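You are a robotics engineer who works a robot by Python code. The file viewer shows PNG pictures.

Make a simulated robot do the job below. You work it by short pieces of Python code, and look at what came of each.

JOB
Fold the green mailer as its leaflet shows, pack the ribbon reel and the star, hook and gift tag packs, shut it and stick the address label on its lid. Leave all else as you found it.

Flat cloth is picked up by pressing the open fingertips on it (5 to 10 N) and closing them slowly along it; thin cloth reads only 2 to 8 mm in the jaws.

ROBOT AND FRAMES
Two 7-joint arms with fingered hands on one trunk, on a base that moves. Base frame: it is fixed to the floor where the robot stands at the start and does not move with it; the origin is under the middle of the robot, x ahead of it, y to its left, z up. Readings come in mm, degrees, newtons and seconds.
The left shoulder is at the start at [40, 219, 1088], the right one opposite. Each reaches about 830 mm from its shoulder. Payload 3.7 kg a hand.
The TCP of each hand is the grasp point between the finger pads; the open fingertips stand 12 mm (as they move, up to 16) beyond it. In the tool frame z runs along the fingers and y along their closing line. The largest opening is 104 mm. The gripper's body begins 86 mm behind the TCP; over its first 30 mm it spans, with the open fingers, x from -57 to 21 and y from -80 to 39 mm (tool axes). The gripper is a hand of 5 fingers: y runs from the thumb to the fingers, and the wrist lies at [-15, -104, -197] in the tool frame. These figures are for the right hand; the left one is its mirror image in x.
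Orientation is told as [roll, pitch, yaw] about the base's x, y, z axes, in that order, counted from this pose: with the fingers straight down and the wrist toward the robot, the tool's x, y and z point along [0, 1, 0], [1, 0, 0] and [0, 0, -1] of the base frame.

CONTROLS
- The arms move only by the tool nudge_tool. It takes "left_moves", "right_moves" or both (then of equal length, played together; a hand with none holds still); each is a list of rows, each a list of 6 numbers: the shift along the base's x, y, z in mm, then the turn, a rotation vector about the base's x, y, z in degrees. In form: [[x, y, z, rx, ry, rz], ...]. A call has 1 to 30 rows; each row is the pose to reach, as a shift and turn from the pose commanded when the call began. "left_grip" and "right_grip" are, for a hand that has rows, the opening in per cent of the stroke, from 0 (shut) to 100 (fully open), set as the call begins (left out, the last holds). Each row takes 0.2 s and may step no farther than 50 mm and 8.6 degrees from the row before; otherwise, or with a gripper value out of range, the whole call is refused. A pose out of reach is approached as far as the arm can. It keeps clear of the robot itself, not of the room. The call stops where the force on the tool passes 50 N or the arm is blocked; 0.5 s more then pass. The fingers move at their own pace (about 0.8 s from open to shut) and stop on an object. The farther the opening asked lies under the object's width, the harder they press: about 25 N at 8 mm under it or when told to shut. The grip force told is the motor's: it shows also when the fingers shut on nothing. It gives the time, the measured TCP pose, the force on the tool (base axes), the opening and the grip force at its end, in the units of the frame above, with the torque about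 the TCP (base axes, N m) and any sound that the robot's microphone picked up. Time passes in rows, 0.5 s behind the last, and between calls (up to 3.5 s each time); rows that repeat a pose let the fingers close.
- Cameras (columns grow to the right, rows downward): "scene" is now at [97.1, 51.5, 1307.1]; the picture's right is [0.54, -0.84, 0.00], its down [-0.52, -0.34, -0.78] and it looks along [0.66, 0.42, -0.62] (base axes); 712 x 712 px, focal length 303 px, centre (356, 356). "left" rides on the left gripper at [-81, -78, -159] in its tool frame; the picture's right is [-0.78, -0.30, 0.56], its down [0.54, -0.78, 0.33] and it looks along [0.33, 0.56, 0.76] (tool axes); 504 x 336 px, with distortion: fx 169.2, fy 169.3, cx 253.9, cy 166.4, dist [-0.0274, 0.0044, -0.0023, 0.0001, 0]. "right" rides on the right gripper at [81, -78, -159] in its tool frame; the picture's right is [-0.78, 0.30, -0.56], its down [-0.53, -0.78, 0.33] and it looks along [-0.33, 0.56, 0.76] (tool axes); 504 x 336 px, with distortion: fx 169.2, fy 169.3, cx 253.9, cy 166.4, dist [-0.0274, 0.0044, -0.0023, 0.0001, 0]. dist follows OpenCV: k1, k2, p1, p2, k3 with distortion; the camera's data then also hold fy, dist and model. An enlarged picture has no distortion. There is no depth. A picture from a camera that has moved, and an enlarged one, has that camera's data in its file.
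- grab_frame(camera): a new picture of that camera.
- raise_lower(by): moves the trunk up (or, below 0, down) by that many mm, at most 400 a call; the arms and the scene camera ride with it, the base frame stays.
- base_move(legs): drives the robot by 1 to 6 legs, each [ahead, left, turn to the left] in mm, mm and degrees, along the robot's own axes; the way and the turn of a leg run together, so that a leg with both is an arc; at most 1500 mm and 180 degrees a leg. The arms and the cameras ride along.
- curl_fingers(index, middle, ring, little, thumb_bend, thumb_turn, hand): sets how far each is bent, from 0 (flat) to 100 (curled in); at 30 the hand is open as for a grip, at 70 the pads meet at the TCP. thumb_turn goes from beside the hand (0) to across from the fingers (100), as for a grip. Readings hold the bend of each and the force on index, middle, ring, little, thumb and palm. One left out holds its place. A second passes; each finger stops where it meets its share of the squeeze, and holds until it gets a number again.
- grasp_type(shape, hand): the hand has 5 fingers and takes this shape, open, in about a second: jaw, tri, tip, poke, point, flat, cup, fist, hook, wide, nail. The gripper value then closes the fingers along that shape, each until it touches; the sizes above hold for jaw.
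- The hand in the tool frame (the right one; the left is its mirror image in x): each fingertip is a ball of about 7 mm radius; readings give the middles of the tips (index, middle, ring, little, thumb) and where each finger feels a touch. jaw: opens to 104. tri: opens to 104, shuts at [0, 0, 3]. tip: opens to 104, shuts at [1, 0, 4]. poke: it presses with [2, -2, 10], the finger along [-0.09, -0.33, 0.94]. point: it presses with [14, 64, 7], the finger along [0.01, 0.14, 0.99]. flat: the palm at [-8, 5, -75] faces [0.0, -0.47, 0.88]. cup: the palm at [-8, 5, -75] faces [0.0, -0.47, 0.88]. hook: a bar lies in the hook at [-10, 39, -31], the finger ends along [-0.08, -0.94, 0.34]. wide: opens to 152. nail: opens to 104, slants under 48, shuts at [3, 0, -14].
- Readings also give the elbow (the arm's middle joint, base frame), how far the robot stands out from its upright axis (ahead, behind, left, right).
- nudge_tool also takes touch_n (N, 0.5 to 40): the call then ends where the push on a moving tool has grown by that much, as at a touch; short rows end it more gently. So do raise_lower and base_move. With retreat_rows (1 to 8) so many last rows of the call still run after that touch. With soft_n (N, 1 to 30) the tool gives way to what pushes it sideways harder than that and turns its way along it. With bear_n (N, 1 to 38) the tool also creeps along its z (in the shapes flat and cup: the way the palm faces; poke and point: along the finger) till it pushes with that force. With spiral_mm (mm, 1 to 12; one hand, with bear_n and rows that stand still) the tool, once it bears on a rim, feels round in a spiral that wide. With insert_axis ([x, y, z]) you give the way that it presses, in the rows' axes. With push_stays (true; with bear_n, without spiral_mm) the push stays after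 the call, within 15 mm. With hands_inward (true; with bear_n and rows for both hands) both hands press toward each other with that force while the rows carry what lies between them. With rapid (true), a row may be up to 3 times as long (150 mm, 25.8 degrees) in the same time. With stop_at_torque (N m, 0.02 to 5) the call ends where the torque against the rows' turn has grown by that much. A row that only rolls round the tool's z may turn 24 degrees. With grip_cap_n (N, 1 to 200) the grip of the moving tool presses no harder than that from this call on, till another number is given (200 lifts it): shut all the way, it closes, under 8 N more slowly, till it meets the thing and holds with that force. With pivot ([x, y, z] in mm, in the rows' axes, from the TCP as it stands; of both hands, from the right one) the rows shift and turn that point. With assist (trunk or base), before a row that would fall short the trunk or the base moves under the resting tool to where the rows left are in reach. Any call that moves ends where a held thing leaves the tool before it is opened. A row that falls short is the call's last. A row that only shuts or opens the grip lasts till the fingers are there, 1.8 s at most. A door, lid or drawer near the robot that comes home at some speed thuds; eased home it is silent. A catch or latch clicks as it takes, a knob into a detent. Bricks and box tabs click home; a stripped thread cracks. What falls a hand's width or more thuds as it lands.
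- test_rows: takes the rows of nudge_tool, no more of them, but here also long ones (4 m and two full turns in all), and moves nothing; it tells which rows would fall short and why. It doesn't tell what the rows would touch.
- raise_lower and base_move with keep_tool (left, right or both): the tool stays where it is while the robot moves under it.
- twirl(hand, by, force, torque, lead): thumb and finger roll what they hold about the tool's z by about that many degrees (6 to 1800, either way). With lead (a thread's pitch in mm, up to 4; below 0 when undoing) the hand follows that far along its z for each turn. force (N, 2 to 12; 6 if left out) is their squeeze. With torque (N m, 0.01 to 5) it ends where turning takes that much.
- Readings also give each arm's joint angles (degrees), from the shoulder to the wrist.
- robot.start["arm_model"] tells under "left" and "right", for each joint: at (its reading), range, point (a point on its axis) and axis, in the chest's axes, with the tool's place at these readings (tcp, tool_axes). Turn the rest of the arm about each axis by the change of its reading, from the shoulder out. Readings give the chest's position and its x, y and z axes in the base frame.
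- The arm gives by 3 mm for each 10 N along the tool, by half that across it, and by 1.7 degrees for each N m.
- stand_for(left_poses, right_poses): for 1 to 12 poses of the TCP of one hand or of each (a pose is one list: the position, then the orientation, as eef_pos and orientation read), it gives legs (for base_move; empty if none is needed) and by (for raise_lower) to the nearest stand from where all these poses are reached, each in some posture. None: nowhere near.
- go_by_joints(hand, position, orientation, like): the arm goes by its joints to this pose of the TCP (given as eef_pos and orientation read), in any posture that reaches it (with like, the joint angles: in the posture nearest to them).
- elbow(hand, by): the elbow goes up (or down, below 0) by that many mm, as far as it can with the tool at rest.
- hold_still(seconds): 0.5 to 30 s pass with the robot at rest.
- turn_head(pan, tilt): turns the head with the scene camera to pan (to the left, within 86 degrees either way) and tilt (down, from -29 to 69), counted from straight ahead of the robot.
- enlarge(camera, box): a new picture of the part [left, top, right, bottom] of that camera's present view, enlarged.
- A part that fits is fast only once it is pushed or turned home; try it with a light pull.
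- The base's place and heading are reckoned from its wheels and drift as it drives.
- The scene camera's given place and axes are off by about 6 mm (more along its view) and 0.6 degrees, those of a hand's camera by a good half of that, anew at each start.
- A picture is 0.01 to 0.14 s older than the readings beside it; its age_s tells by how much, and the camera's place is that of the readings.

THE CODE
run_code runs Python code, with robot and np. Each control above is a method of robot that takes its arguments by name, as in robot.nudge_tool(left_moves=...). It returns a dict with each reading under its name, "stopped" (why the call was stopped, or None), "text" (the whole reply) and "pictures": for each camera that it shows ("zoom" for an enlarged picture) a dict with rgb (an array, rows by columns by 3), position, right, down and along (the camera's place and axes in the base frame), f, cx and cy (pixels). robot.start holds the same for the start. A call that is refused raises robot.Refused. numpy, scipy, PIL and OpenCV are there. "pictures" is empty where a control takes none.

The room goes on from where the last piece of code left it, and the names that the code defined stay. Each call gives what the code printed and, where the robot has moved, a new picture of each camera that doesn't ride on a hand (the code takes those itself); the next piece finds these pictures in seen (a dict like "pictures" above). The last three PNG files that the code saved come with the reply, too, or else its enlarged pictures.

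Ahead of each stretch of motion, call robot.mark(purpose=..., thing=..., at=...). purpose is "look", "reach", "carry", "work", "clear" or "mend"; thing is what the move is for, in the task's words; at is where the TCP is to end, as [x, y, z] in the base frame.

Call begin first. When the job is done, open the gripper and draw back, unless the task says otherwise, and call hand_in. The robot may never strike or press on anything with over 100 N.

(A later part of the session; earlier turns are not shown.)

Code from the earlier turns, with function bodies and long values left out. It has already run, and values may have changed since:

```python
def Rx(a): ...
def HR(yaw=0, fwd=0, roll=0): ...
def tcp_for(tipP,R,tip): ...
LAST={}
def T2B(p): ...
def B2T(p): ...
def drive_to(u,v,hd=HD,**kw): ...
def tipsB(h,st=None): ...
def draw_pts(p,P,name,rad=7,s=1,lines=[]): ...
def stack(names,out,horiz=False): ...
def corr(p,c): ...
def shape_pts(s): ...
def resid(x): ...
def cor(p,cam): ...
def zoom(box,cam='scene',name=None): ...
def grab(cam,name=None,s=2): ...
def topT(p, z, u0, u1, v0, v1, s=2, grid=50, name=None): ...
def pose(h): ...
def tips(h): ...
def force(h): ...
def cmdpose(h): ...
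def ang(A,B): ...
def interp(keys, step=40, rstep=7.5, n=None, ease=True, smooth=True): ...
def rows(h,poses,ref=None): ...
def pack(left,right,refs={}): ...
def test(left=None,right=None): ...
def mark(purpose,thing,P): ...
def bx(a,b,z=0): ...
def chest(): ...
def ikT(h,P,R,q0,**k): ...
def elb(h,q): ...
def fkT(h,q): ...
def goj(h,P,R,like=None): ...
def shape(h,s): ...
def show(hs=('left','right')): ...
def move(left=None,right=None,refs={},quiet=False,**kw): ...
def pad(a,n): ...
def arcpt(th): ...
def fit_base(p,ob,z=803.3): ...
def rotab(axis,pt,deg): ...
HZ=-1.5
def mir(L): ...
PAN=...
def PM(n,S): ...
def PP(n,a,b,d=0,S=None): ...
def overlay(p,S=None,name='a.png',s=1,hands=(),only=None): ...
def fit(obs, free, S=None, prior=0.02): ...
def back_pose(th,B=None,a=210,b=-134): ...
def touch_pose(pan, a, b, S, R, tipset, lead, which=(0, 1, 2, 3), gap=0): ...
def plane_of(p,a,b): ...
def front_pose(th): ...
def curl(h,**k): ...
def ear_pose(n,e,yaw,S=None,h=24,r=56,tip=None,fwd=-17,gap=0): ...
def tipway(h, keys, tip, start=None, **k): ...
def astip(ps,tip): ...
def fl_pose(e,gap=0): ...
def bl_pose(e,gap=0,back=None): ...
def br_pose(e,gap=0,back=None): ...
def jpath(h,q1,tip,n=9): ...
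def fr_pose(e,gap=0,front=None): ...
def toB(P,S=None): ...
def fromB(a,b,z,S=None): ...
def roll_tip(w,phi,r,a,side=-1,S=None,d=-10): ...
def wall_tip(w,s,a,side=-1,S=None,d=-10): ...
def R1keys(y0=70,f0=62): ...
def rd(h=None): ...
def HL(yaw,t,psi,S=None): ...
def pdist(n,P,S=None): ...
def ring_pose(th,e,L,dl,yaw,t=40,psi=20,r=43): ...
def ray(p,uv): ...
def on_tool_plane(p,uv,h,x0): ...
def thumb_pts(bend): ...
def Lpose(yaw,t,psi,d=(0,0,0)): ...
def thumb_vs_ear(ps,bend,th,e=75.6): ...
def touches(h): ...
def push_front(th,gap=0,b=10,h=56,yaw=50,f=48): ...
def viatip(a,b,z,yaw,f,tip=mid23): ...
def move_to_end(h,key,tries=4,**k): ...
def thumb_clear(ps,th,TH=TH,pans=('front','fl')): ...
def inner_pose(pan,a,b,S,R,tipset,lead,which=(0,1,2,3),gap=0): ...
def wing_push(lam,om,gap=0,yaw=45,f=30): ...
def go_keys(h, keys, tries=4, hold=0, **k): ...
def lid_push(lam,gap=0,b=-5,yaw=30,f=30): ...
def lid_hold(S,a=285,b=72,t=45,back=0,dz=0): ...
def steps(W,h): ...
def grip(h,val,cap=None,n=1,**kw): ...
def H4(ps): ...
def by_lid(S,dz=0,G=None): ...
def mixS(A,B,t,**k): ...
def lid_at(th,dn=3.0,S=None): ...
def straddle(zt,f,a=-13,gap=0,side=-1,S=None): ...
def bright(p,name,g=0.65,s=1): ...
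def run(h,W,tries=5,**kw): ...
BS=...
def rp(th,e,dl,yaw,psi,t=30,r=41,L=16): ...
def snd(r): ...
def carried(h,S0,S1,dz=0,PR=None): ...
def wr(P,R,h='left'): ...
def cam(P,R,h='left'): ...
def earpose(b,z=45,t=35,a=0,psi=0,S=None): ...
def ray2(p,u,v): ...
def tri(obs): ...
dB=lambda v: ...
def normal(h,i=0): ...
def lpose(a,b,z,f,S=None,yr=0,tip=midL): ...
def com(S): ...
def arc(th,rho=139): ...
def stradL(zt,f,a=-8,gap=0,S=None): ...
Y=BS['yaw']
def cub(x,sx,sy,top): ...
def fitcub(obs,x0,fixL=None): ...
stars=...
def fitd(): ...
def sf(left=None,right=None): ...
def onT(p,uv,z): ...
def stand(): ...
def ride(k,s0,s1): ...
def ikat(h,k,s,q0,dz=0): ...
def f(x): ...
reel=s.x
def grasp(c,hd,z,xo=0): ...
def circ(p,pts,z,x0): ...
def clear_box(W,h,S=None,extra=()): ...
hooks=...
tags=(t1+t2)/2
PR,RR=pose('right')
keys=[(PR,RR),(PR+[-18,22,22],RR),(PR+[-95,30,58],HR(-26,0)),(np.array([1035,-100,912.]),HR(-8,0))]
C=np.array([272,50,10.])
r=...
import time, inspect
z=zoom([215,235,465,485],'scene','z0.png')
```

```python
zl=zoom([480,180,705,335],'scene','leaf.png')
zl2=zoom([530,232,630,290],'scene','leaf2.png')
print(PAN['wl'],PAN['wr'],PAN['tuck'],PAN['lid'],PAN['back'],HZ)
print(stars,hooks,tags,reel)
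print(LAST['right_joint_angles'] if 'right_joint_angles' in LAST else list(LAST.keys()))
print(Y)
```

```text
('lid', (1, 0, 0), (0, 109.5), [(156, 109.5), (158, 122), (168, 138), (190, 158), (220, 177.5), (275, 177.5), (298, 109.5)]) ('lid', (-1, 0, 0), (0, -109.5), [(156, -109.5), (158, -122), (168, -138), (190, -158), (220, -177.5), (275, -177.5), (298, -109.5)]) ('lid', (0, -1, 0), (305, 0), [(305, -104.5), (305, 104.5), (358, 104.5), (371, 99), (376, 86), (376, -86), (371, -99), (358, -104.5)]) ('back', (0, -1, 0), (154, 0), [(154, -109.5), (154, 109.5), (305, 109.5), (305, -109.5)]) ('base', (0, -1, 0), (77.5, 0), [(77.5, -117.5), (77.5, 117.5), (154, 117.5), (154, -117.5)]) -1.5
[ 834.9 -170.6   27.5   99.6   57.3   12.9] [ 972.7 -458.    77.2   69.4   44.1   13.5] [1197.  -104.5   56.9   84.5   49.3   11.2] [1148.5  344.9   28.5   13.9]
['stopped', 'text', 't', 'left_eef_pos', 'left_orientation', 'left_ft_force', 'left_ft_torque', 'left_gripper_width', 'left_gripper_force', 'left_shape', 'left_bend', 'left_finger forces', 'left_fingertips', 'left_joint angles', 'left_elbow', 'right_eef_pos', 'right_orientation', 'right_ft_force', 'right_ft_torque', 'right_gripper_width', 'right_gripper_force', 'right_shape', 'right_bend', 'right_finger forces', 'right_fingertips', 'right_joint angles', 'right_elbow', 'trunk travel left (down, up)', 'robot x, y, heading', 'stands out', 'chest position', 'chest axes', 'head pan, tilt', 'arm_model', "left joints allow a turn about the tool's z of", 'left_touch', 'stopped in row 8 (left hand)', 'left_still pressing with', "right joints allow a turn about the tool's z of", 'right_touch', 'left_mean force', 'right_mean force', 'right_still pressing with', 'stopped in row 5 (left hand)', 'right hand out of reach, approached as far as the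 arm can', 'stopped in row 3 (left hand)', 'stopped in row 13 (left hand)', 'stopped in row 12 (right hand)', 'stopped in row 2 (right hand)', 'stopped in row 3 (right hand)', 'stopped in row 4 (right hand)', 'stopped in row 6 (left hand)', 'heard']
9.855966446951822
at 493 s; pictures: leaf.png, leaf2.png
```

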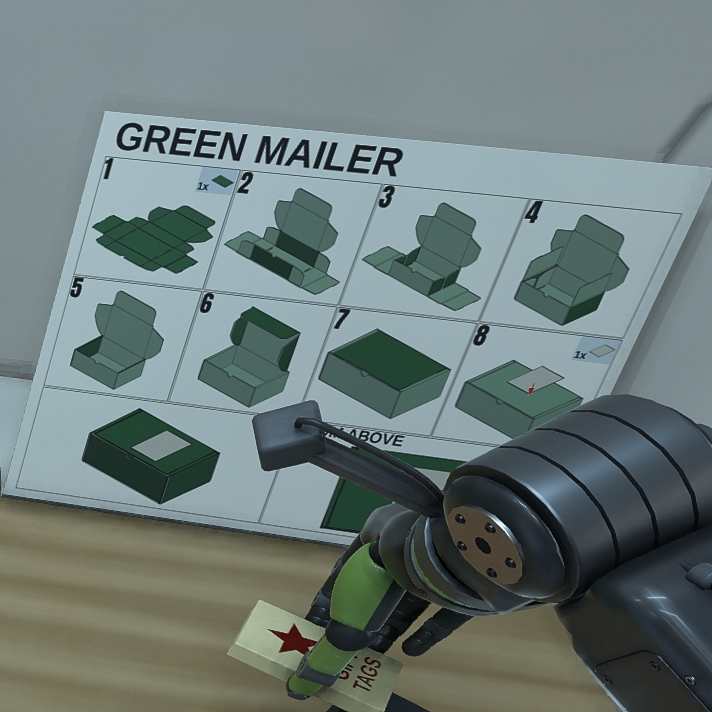

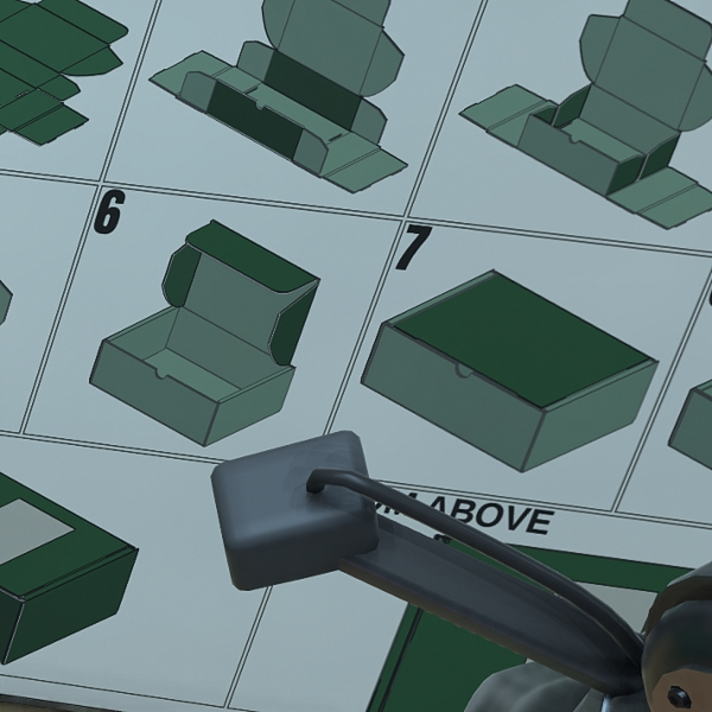

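```python
Rf=HR(Y+87)
Pf=fromB(-3,-38,24)-Rf@np.array([-2,-2.5,0])
print(toB(Pf))
K=[(np.array([828,-268,916.]),HR(15)),(fromB(-26,-215,112),HR(Y+62)),(fromB(-16,-95,110),HR(Y+84)),(Pf+dB([-2,-4,58]),Rf),(Pf+[0,0,12],Rf)]
W=interp([cmdpose('right')]+K,step=42,rstep=8)
print(len(W),steps(W,'right'))
test(right=W)
print(clear_box(W,'right',extra=[(42,25,11),(-46,25,11),(42,-28,11),(-46,-28,11)]))
for w in W: print(np.round(toB(w[0])),np.round(wr(w[0],w[1],'right')) )
```

```text
[ -4.9 -35.4  24. ]
23 (np.float64(43.7), np.float64(7.7))
TEST: every row is in reach
right fingertips at the last pose, as now bent (base frame): [[525.0, 524.0, 837.0], [537.0, 535.0, 837.0], [550.0, 547.0, 841.0], [564.0, 554.0, 853.0], [569.0, 484.0, 838.0]]
[(13, 'wr', (-55, 40, -60)), (21, 'ir', (0, -45, 5)), (23, 'lid', (-58, 20, -90))]
[  20. -447.  107.] [ 736. -272. 1107.]
[  20. -447.  107.] [ 734. -277. 1108.]
[  20. -445.  108.] [ 732. -283. 1109.]
[  20. -441.  110.] [ 729. -291. 1110.]
[  20. -435.  111.] [ 728. -298. 1111.]
[  20. -426.  112.] [ 728. -303. 1112.]
[  20. -416.  113.] [ 729. -307. 1113.]
[  20. -405.  113.] [ 732. -310. 1113.]
[  17. -390.  113.] [ 733. -308. 1113.]
[  10. -369.  113.] [ 731. -300. 1113.]
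[   1. -345.  113.] [ 728. -287. 1113.]
[  -8. -316.  112.] [ 725. -270. 1113.]
[ -17. -286.  112.] [ 723. -248. 1113.]
[ -23. -254.  112.] [ 724. -224. 1113.]
[ -26. -222.  112.] [ 730. -196. 1112.]
[ -25. -187.  112.] [ 738. -163. 1112.]
[ -22. -145.  111.] [ 747. -122. 1112.]
[ -17. -103.  110.] [ 758.  -78. 1111.]
[-10. -61. 101.] [ 763.  -34. 1101.]
[ -7. -39.  80.] [ 766.  -11. 1081.]
[ -6. -36.  59.] [ 766.   -8. 1059.]
[ -5. -35.  42.] [ 767.   -7. 1042.]
[ -5. -35.  36.] [ 767.   -7. 1036.]
at 493 s; pictures: scene
```

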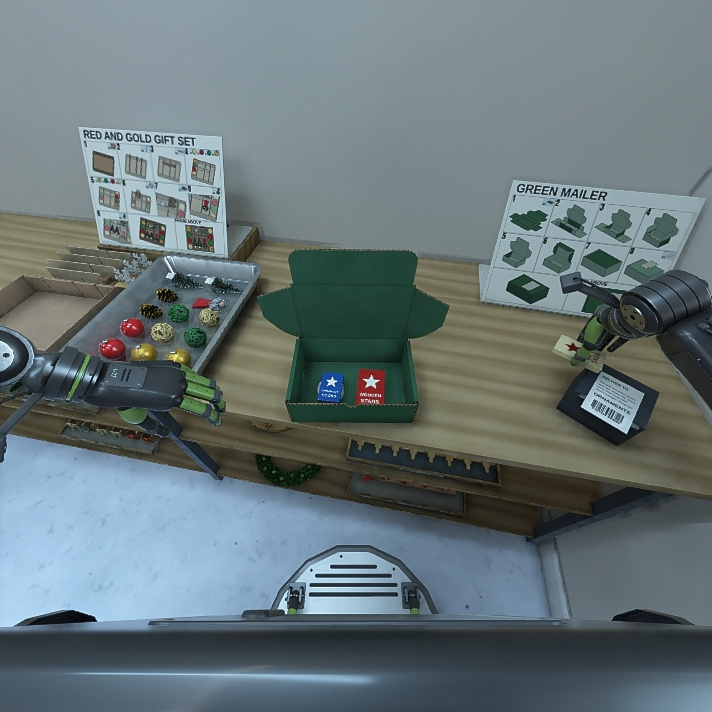

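```python
def wing_pose(side,th,hd,lid,r=58,h=75,f=52,gap=0,S=None):
    S=dict(S or BS);S['lid']=lid;n='wl' if side=='left' else 'wr';sg=1 if side=='left' else -1
    S[n]=th
    R=HR(Y+hd,f)
    tip=PP(n,154+h,sg*(109.5+r),-3-7-gap,S)
    return tcp_for(tip,R,[-6*sg,7,4]),R,S
def wing_keys(side,th0,thE=168,lid0=8.3):
    sg=1 if side=='left' else -1
    out=[]
    for th in [th0,th0+17,45,70,95,120,145,thE]:
        hd=np.interp(th,[0,60,120,168],[-90,-90,-52,-13])*sg
        lid=lid0+13*np.cos(np.radians(th))*min(1,(th-th0)/17)
        P,R,S=wing_pose(side,th,hd,lid);out.append((P,R))
    return out
KL=wing_keys('left',0)
for P,R in KL: print(np.round(toB(P)),np.round(wr(P,R,'left')))
Ppre,Rpre,_=wing_pose('left',0,-90,8.3,gap=14)
K1=[(fromB(20,262,150),HR(Y-86,38)),(fromB(100,222,152),HR(Y-90,50)),(Ppre,Rpre)]
K=[(np.array([826,-268,916.]),HR(15)),(fromB(-33,-215,112),HR(Y+64)),(fromB(-22,-95,110),HR(Y+85)),(Pf+dB([-3,-4,58]),Rf),(Pf+[0,0,12],Rf)]
W=interp([cmdpose('right')]+K,step=42,rstep=8,n=24)
WL=interp([cmdpose('left')]+K1,n=24)
print(steps(W,'right'),steps(WL,'left'))
test(left=WL,right=W)
print(clear_box(W,'right',extra=[(42,25,11),(-46,25,11),(42,-28,11),(-46,-28,11)]))
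print([(int(min(pdist('wl',P+R@np.array(t),BS)[0] for t in [(-6,7,4),(0,-8,3),(11,7,4),(42,10,-12),(-20,-55,-70),(-10,35,-30),(-81,-78,-159)]))) for P,R in WL])
print(LAST['chest position'],LAST['left_joint angles'],LAST['right_joint angles'])
```

```text
[ 93. 175. 147.] [777. 537. 990.]
[ 60. 175. 141.] [745. 531. 984.]
[ 39. 164. 137.] [726. 517. 980.]
[ 27. 145. 139.] [693. 492. 981.]
[ 24. 122. 144.] [638. 448. 987.]
[ 33.  97. 149.] [602. 390. 992.]
[ 49.  76. 151.] [576. 308. 994.]
[ 69.  62. 149.] [578. 230. 992.]
(np.float64(43.4), np.float64(7.4)) (np.float64(17.6), np.float64(2.9))
TEST: every row is in reach
left fingertips at the last pose, as now bent (base frame): [[492.0, 710.0, 981.0], [504.0, 722.0, 982.0], [514.0, 736.0, 984.0], [518.0, 754.0, 994.0], [458.0, 751.0, 915.0]]
right fingertips at the last pose, as now bent (base frame): [[525.0, 524.0, 837.0], [537.0, 535.0, 837.0], [550.0, 547.0, 841.0], [564.0, 554.0, 853.0], [569.0, 484.0, 838.0]]
[(20, 'ir', (0, -45, 5)), (24, 'ir', (42, -28, 11)), (24, 'lid', (-58, 20, -90))]
[193, 189, 182, 172, 160, 149, 138, 127, 117, 108, 100, 93, 87, 78, 68, 59, 51, 43, 37, 29, 22, 21, 19, 19]
[196.6, 202.5, 1167.1] [-6.6, 78.7, 0.8, 123.4, 112.5, -61.1, -54.5] [28.4, 59.6, -20.1, 105.1, 34.0, -88.3, 58.0]
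at 493 s; pictures: scene
```

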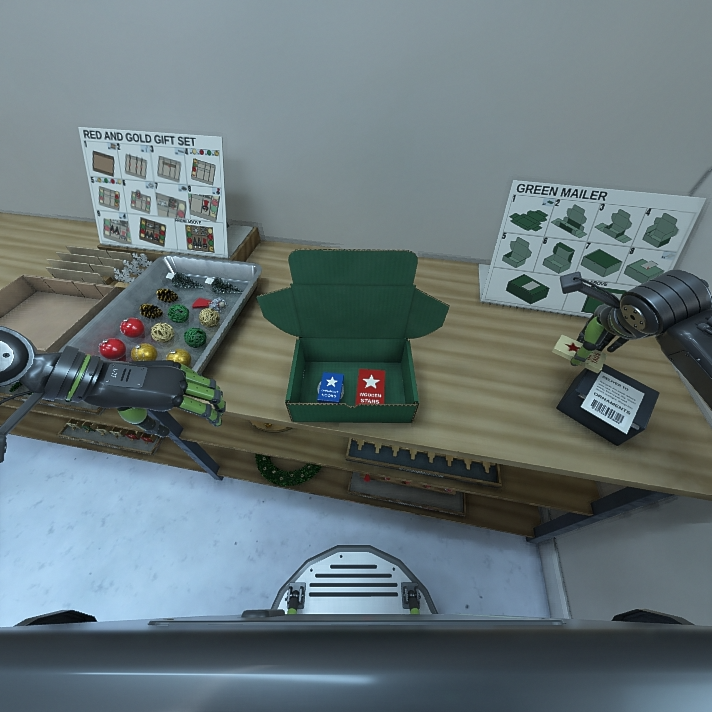

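```python
mark('carry','gift tag pack',Pf)
r=move(left=WL+[WL[-1]],right=W+[W[-1]],left_grip=0)
print(np.round(toB(pose('right')[0]),1),np.round(toB(pose('left')[0]),1),LAST['right_gripper_width'])
z=zoom([215,235,465,485],'scene','z0.png')
g=grab('right','r.png')
```

```text
left P [815.8 320.8 952.2] ori [  0.2 -52.1 -80.2] F [-0.4 -0.8  0.6] Tq [0.01, 0.01, -0.01] w 0.3 ff [0.1, 0.0, 0.0, 0.0, 0.1, 0.0] q [59, 23, -21, 28, 118, -100, -94] elb [ 521.  428. 1033.]
right P [740.7  94.7 842.2] ori [ 0.2 -0.2 96.6] F [ 0.2  0.2 -0.1] Tq [-0.02, 0.03, 0.02] w 40.7 ff [6.2, 3.3, 1.4, 0.0, 11.1, 0.0] q [46, 24, -48, 90, 73, -78, -41] elb [ 593. -238.  971.]
[ -3.7 -34.9  38.9] [109.1 175.  148.9] 40.7
at 498 s; pictures: scene, z0.png, r.png
```

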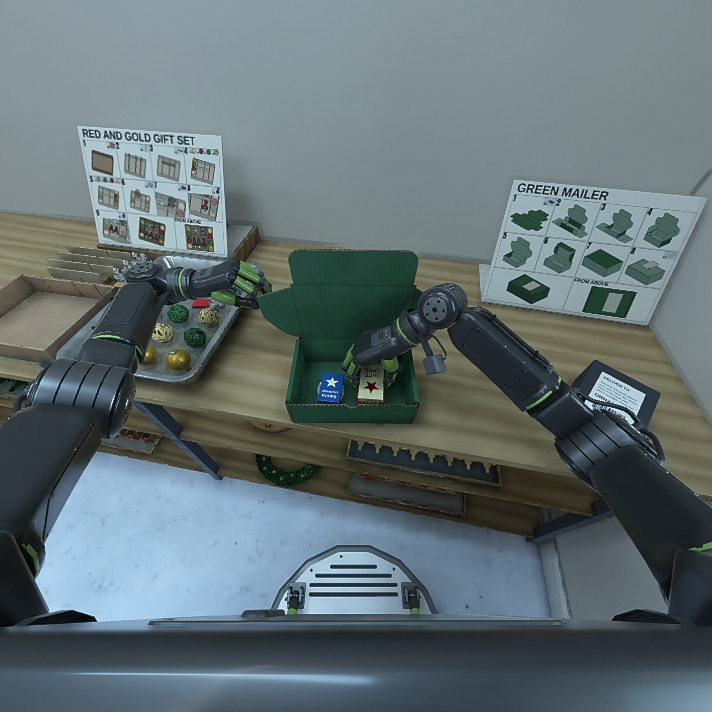

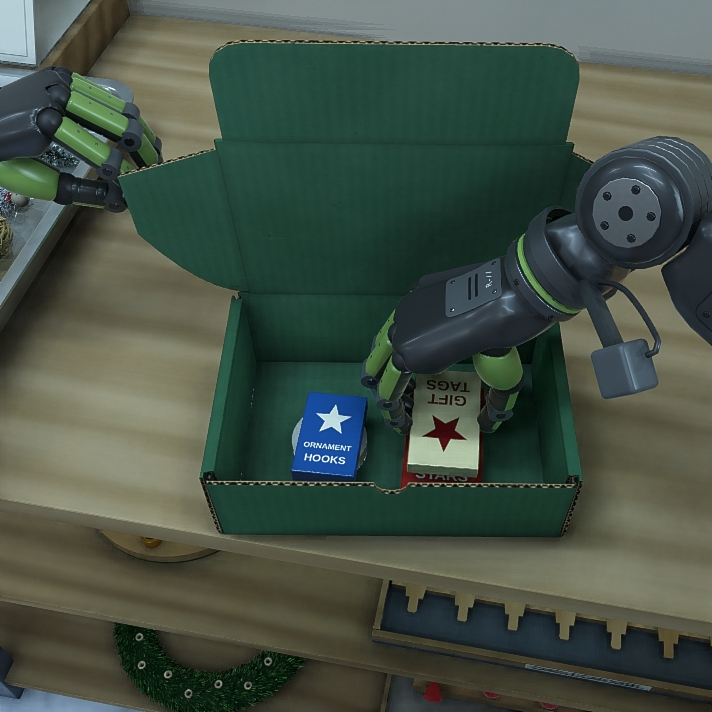

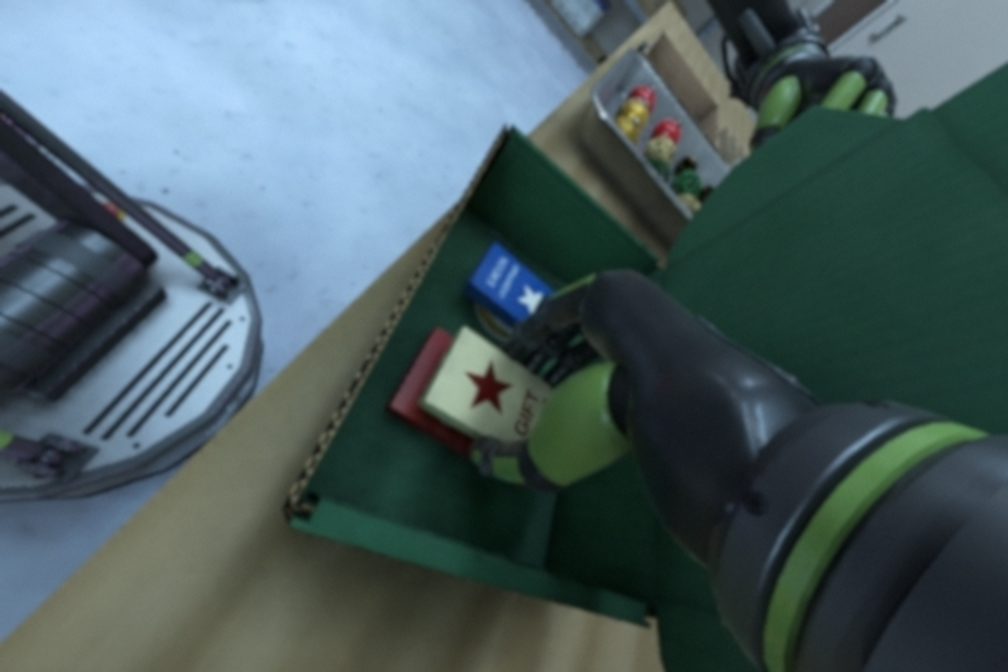

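```python
P,R=pose('right')
Wd=[(Pf+[0,0,8],Rf),(Pf+[0,0,2],Rf),(Pf+[0,0,-3],Rf),(Pf+[0,0,-7],Rf)]
r=move(right=Wd,touch_n=4,grip_cap_n=22,right_grip=20)
print(np.round(toB(pose('right')[0]),1))
mark('work','green mailer',pose('right')[0])
r=move(right=[cmdpose('right')]*3,bear_n=14,push_stays=True)
print(np.round(toB(pose('right')[0]),1));touches('right')
zl=zoom([570,275,655,325],'scene','leaf.png')
zl2=zoom([480,180,705,335],'scene','leaf2.png')
z=zoom([215,235,465,485],'scene','z0.png')
```

```text
NOTE: ["stopped in row 4 (right hand): the force on the tool changed by as much as was asked; the commanded pose now lies on the row's line, as far along as the tool got"]
right P [740.3  93.9 829.9] ori [-0.2 -0.1 97.2] F [ 0.3 -0.4  0.9] Tq [-0.0, 0.05, -0.02] w 37.6 ff [13.5, 6.9, 2.4, 0.1, 22.5, 0.0] q [45, 24, -48, 90, 72, -76, -43] elb [ 586. -235.  968.]
[ -4.2 -35.7  26.6]
right P [740.7  94.1 828.9] ori [-0.4 -0.3 97.1] F [-0.2 -1.7 12.3] Tq [0.11, 0.1, 0.01] w 37.5 ff [23.5, 7.2, 2.1, 0.0, 24.0, 0.1] q [45, 23, -48, 89, 72, -76, -43] elb [ 587. -233.  969.]
[ -3.8 -35.6  25.6]
['right_touch: [[7.7, 23.5, 6.7], [-11.0, 22.1, 4.9], [-28.0, 22.2, 0.4], -, [-0.6, -26.5, 3.2]]'] [23.5, 7.2, 2.1, 0.0, 24.0, 0.1] [55.0, 55.0, 55.0, 61.0, 55.0, 100.0] [0.2, -32.1, 3.3]
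at 501 s; pictures: scene, leaf.png, leaf2.png, z0.png
```

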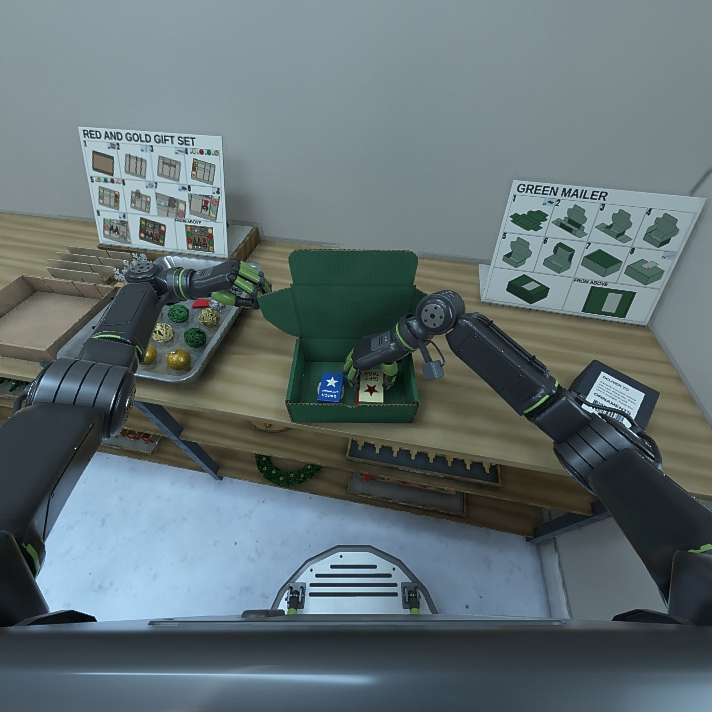

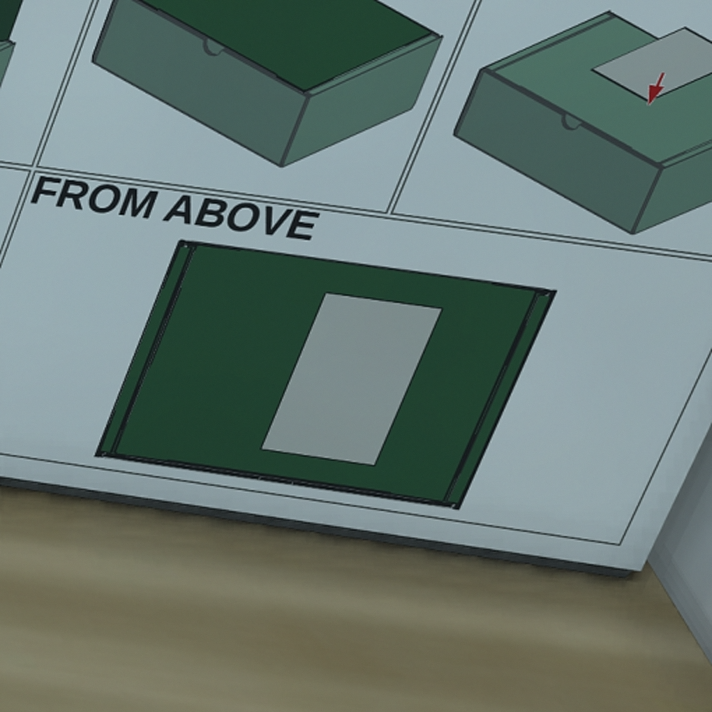

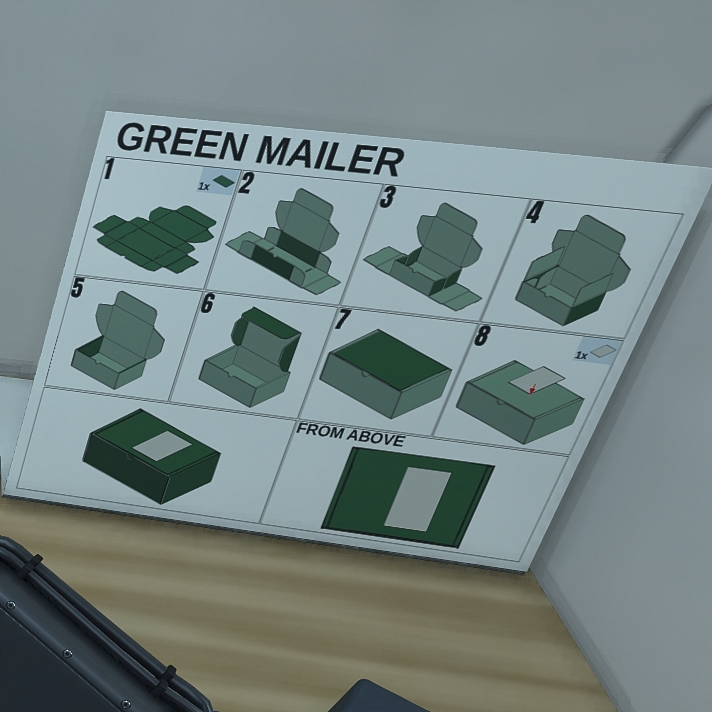

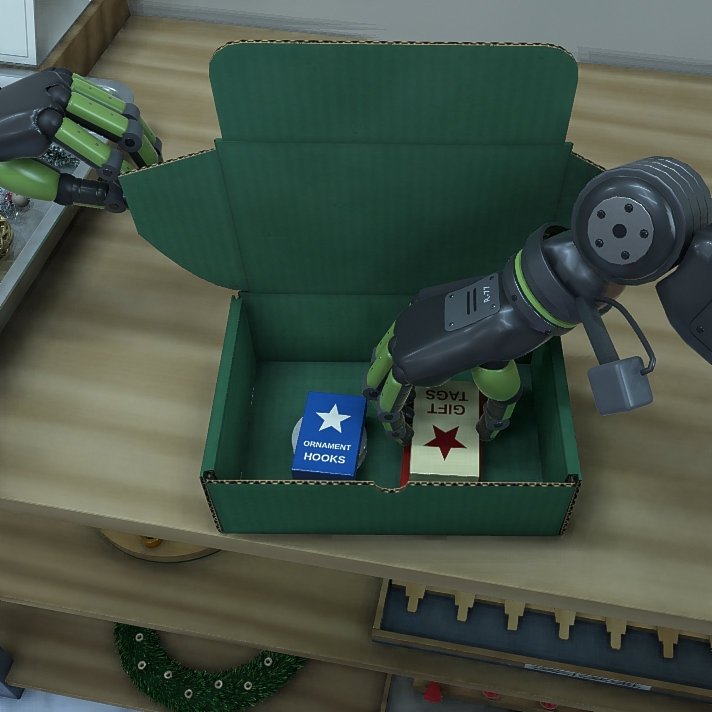

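```python
import cv2
Hh=cv2.getPerspectiveTransform(np.float32([(180,240),(556,291),(458,508),(95,456)]),np.float32([(79,122),(79,-122),(-79,-122),(-79,122)]))
lab=cv2.perspectiveTransform(np.float32([[(326,292),(442,309),(375,465),(261,449)]]),Hh)[0];print(np.round(lab,1),lab.mean(0))
KL=wing_keys('left',0)
WL=interp([cmdpose('left')]+KL,step=14,rstep=5)
print(len(WL),steps(WL,'left'))
test(left=WL)
```

```text
[[ 57.4  18.2]
 [ 56.6 -57.6]
 [-57.1 -58.2]
 [-57.2  17.9]] [ -0.1 -19.9]
27 (np.float64(14.3), np.float64(4.7))
TEST: every row is in reach
left fingertips at the last pose, as now bent (base frame): [[538.0, 627.0, 953.0], [526.0, 641.0, 951.0], [518.0, 653.0, 955.0], [502.0, 662.0, 964.0], [530.0, 630.0, 948.0]]
at 501 s; pictures: scene
```

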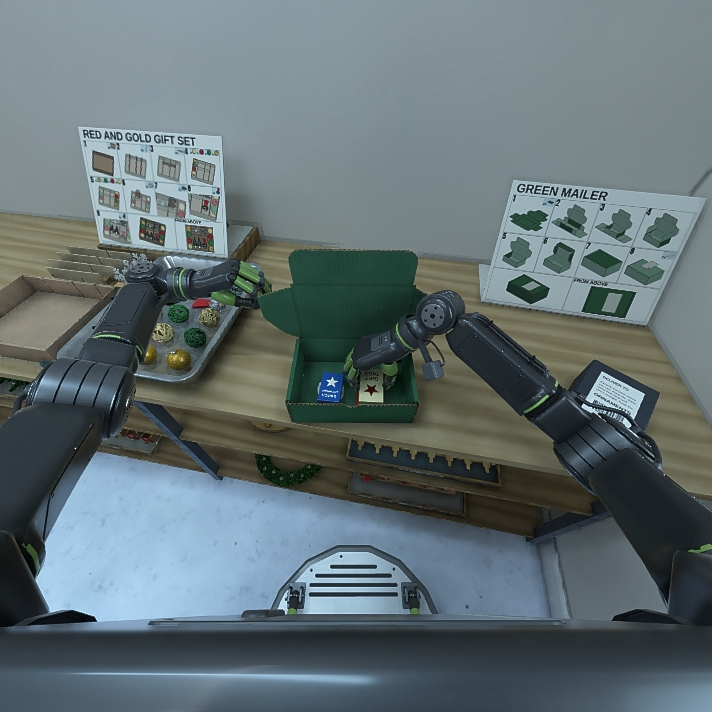

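```python
mark('work','left wing of the green mailer',KL[-1][0])
WL=interp([cmdpose('left')]+KL[:5],step=16,rstep=5)
r=move(left=WL)
touches('left');show(['right'])
z=zoom([215,235,465,485],'scene','z0.png')
g=grab('left','l.png')
```

```text
left P [740.6 255.2 948.6] ori [ -0.2 -51.9 -57.8] F [-0.7  1.4  0.9] Tq [-0.02, -0.04, -0.02] w 0.3 ff [0.1, 0.0, 0.0, 0.0, 0.1, 0.1] q [18, 32, -10, 96, 112, -57, -68] elb [352. 454. 920.]
[] [0.1, 0.0, 0.0, 0.0, 0.1, 0.1] [70.0, 71.0, 71.0, 71.0, 71.0, 100.0] [0.0, -2.8, 2.4]
right P [740.8  93.5 828.7] ori [-0.4 -0.5 97.4] F [-1.3 -1.3 12.6] Tq [0.12, 0.08, 0.1] w 38.8 ff [22.5, 8.8, 1.9, 0.1, 23.8, 0.0] q [45, 23, -48, 89, 73, -76, -43] elb [ 585. -232.  967.]
at 503 s; pictures: scene, z0.png, l.png
```

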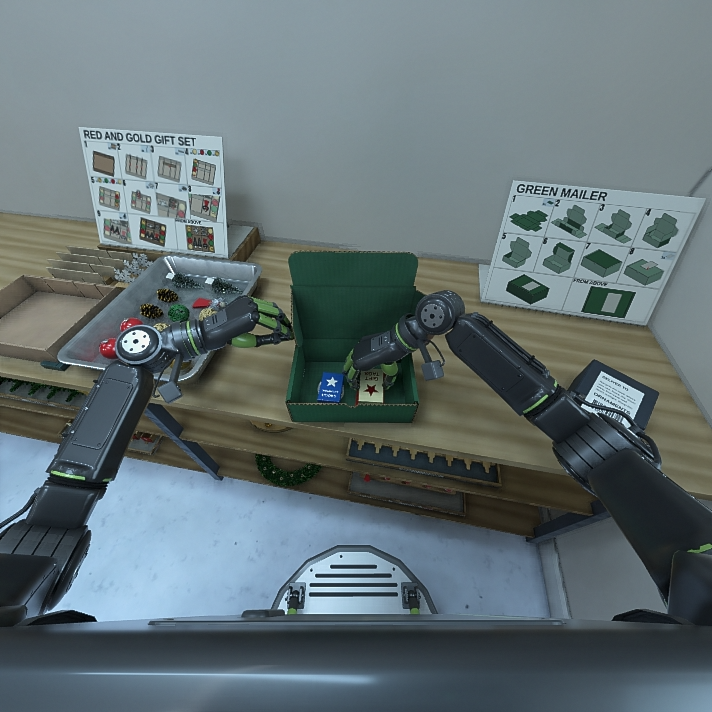

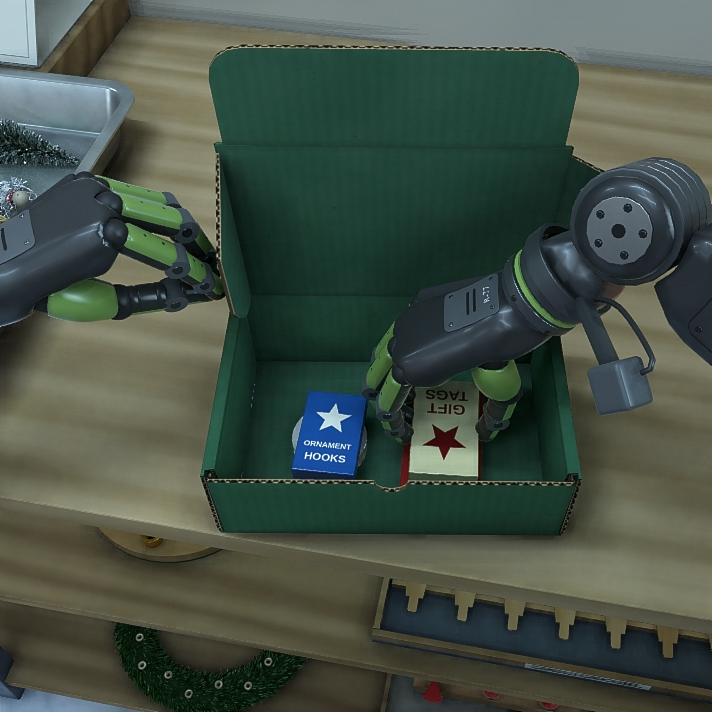

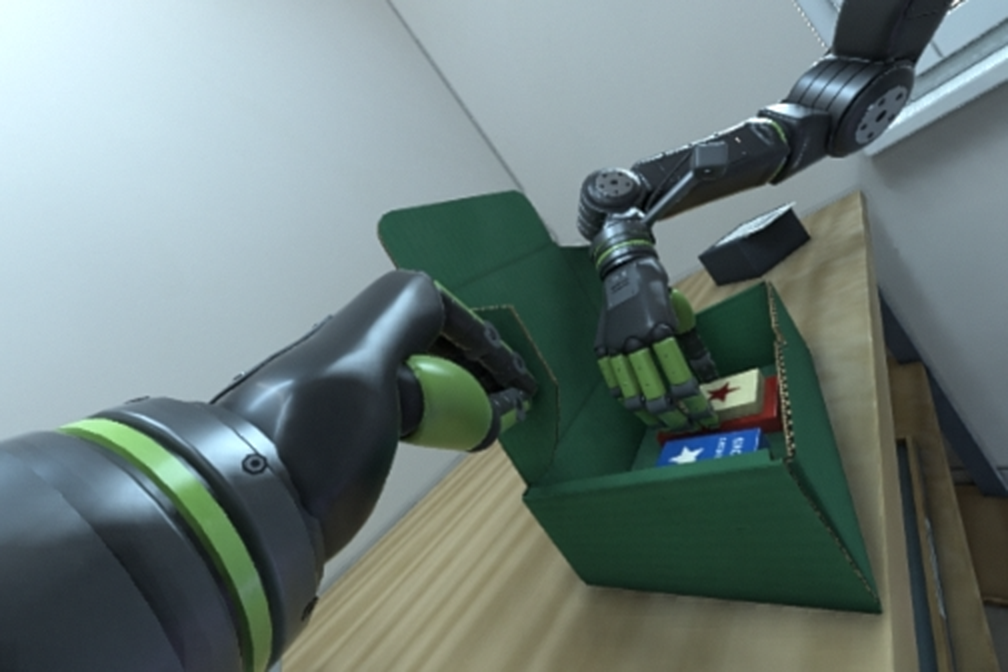

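```python
WL=interp([cmdpose('left')]+KL[5:],step=14,rstep=5.5)
r=move(left=WL+[WL[-1]])
touches('left');show(['right']);print(np.round(toB(pose('left')[0]),1))
z=zoom([215,235,465,485],'scene','z0.png')
g=grab('right','r.png')
g2=grab('left','l.png')
```

```text
left P [798.1 202.1 950.2] ori [  0.  -52.1  -3.6] F [-1.8 -0.8  1.1] Tq [-0.02, -0.05, -0.02] w 0.3 ff [0.0, 0.3, 0.0, 0.0, 0.1, 0.0] q [3, -6, -14, 118, -3, -32, -3] elb [319. 241. 851.]
['left_touch: [-, [12.4, 20.9, 0.8], -, -, -]'] [0.0, 0.3, 0.0, 0.0, 0.1, 0.0] [70.0, 71.0, 71.0, 71.0, 71.0, 100.0] [0.0, -2.8, 2.4]
right P [741.3  93.3 828.6] ori [-0.5 -0.6 97.3] F [ 0.5  0.  13.7] Tq [0.19, 0.08, 0.02] w 38.6 ff [22.6, 8.9, 2.3, 0.1, 23.3, 0.1] q [45, 23, -48, 89, 72, -76, -43] elb [ 588. -233.  967.]
[ 71.2  61.  146.9]
at 507 s; pictures: scene, z0.png, r.png, l.png
```

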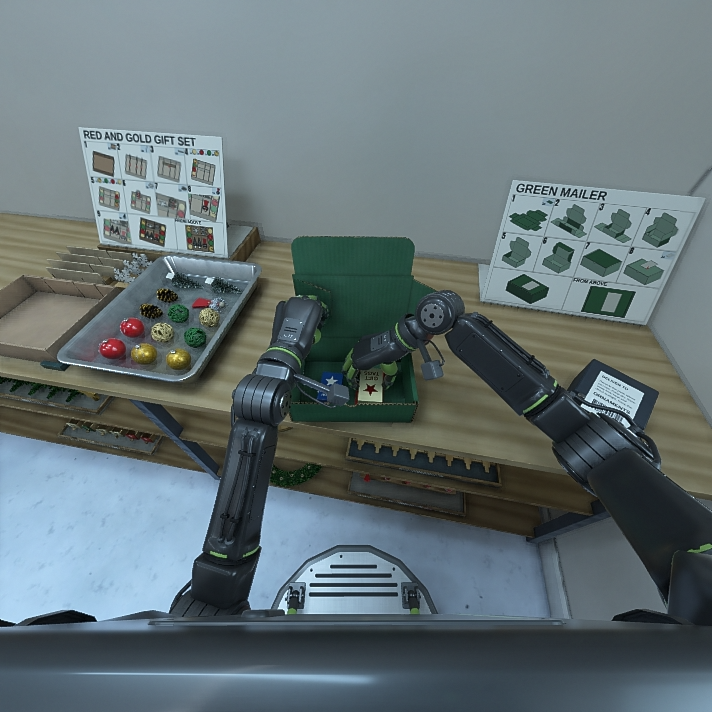

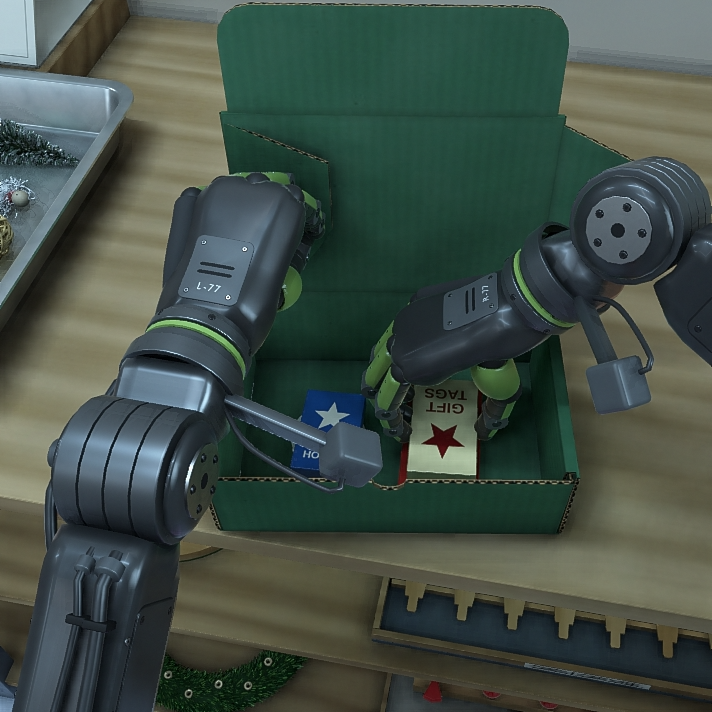

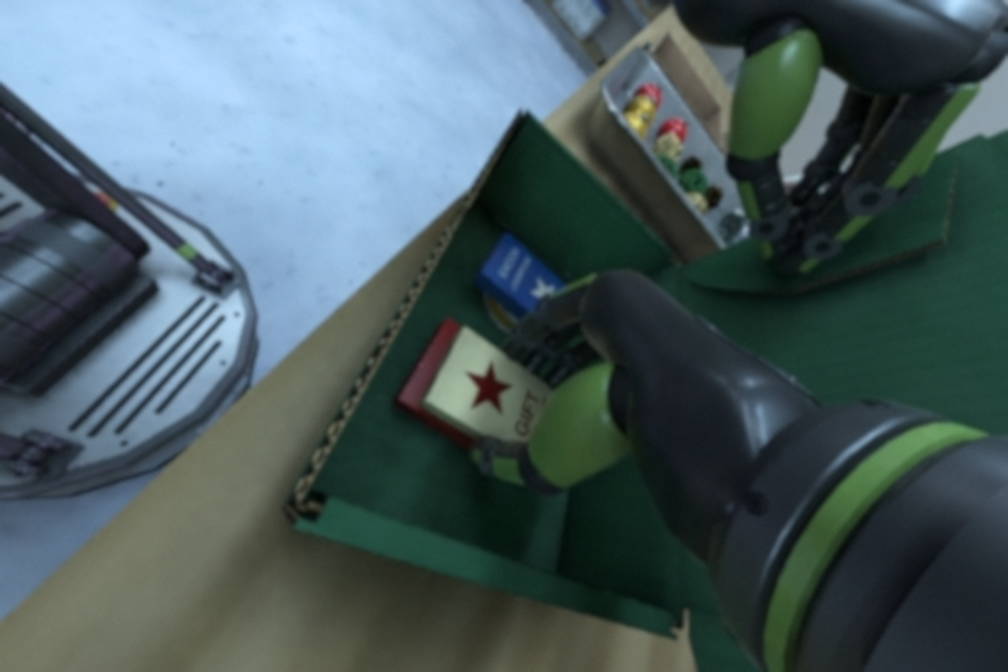

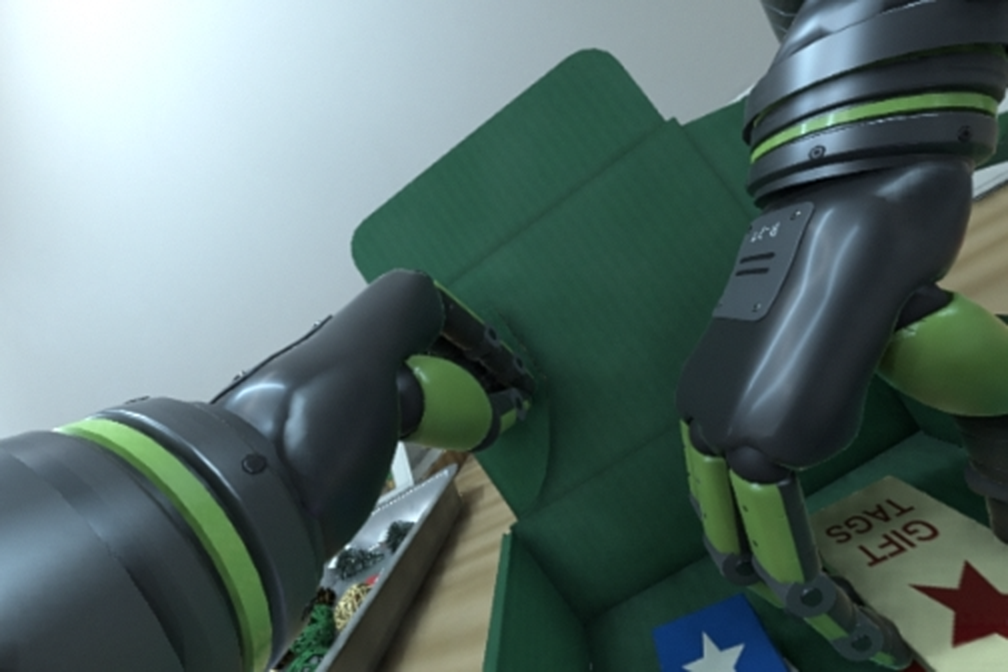

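```python
obs=[(z,'lid',305,109.5,(220,112)),(z,'lid',305,-109.5,(566,116)),(z,'wl',275,177.5,(328,162)),(z,'front',-154,-117.5,(577,480)),
     (g,'wl',275,177.5,(946/2,240/2)),(g,'wl',220,177.5,(795/2,294/2)),(z,'tuck',376,0,(393,4)),(g2,'lid',305,-109.5,(676/2,119/2)),(g2,'lid',154,109.5,(517/2,522/2))]
print(PAN['front'])
S1=dict(BS);S1['wl']=160;S1['lid']=-5
S1=fit(obs,['back','lid','wl','tuck'],S1)
overlay(z,S1,'a.png');overlay(g,S1,'b.png',s=2)
```

```text
('base', (0, 1, 0), (-77.5, 0), [(-77.5, -117.5), (-77.5, 117.5), (-154, 117.5), (-154, -117.5)])
{'back': 83.0, 'lid': 2.0, 'wl': 171.2, 'tuck': -2.9} res [-1.3  3.4 -5.  -0.2 -1.6  0.  -3.5 -0.2 -1.   2.2 -2.1 -0.5 -3.2 -0.  -1.   2.7  2.   1.5]
at 507 s; pictures: a.png, b.png
```

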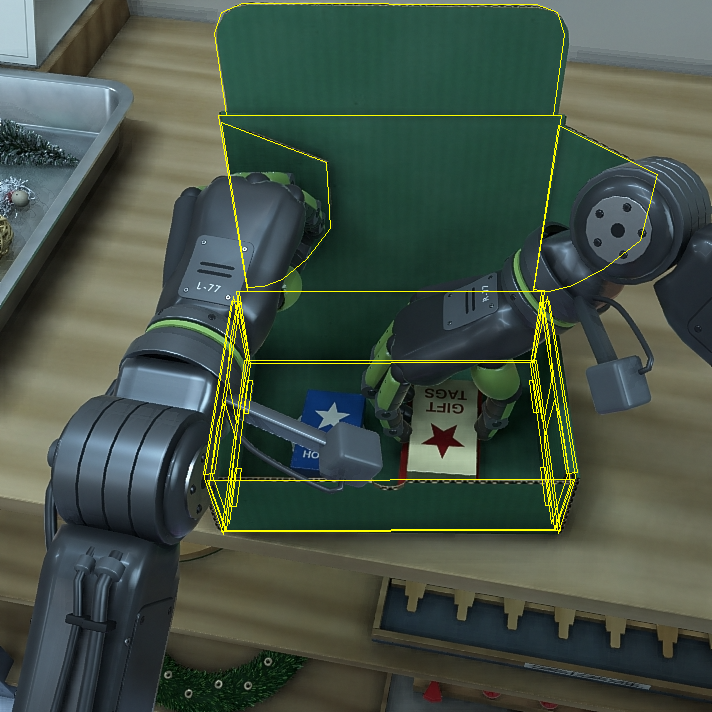

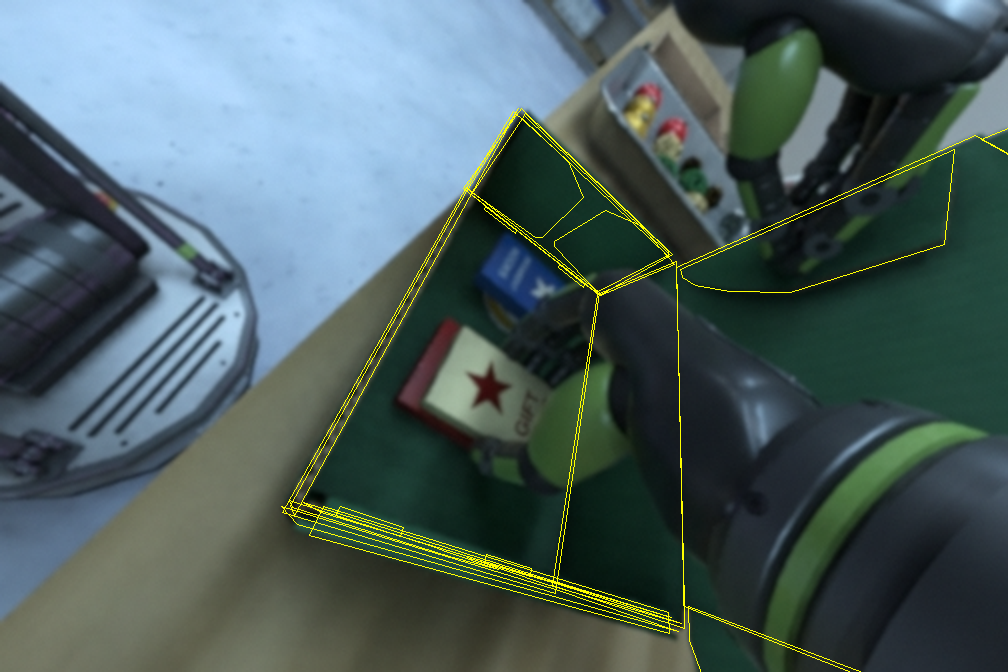

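```python
Ka=[(fromB(25,70,150),HR(Y-22,45)),(fromB(-32,72,150),HR(Y-35,30))]
WL=interp([cmdpose('left')]+Ka,step=18,rstep=6)
mark('clear','left wing of the green mailer',Ka[-1][0])
r=move(left=WL)
show(['right'])
z=zoom([215,235,465,485],'scene','z0.png')
g=grab('right','r.png')
g2=grab('left','l.png')
```

```text
left P [694.1 195.8 953.8] ori [  0.4 -29.9 -25. ] F [ 0.  -0.1  0.2] Tq [0.01, 0.02, 0.01] w 0.3 ff [0.1, 0.0, 0.0, 0.0, 0.1, 0.0] q [12, 24, -20, 136, 28, -66, 8] elb [337. 407. 884.]
right P [741.4  93.5 828.6] ori [-0.5 -0.6 97.3] F [ 0.8 -1.1 14.5] Tq [0.14, 0.1, 0.02] w 38.6 ff [23.0, 9.2, 2.2, 0.0, 23.5, 0.0] q [45, 23, -48, 89, 72, -76, -43] elb [ 588. -233.  967.]
at 509 s; pictures: scene, z0.png, r.png, l.png
```

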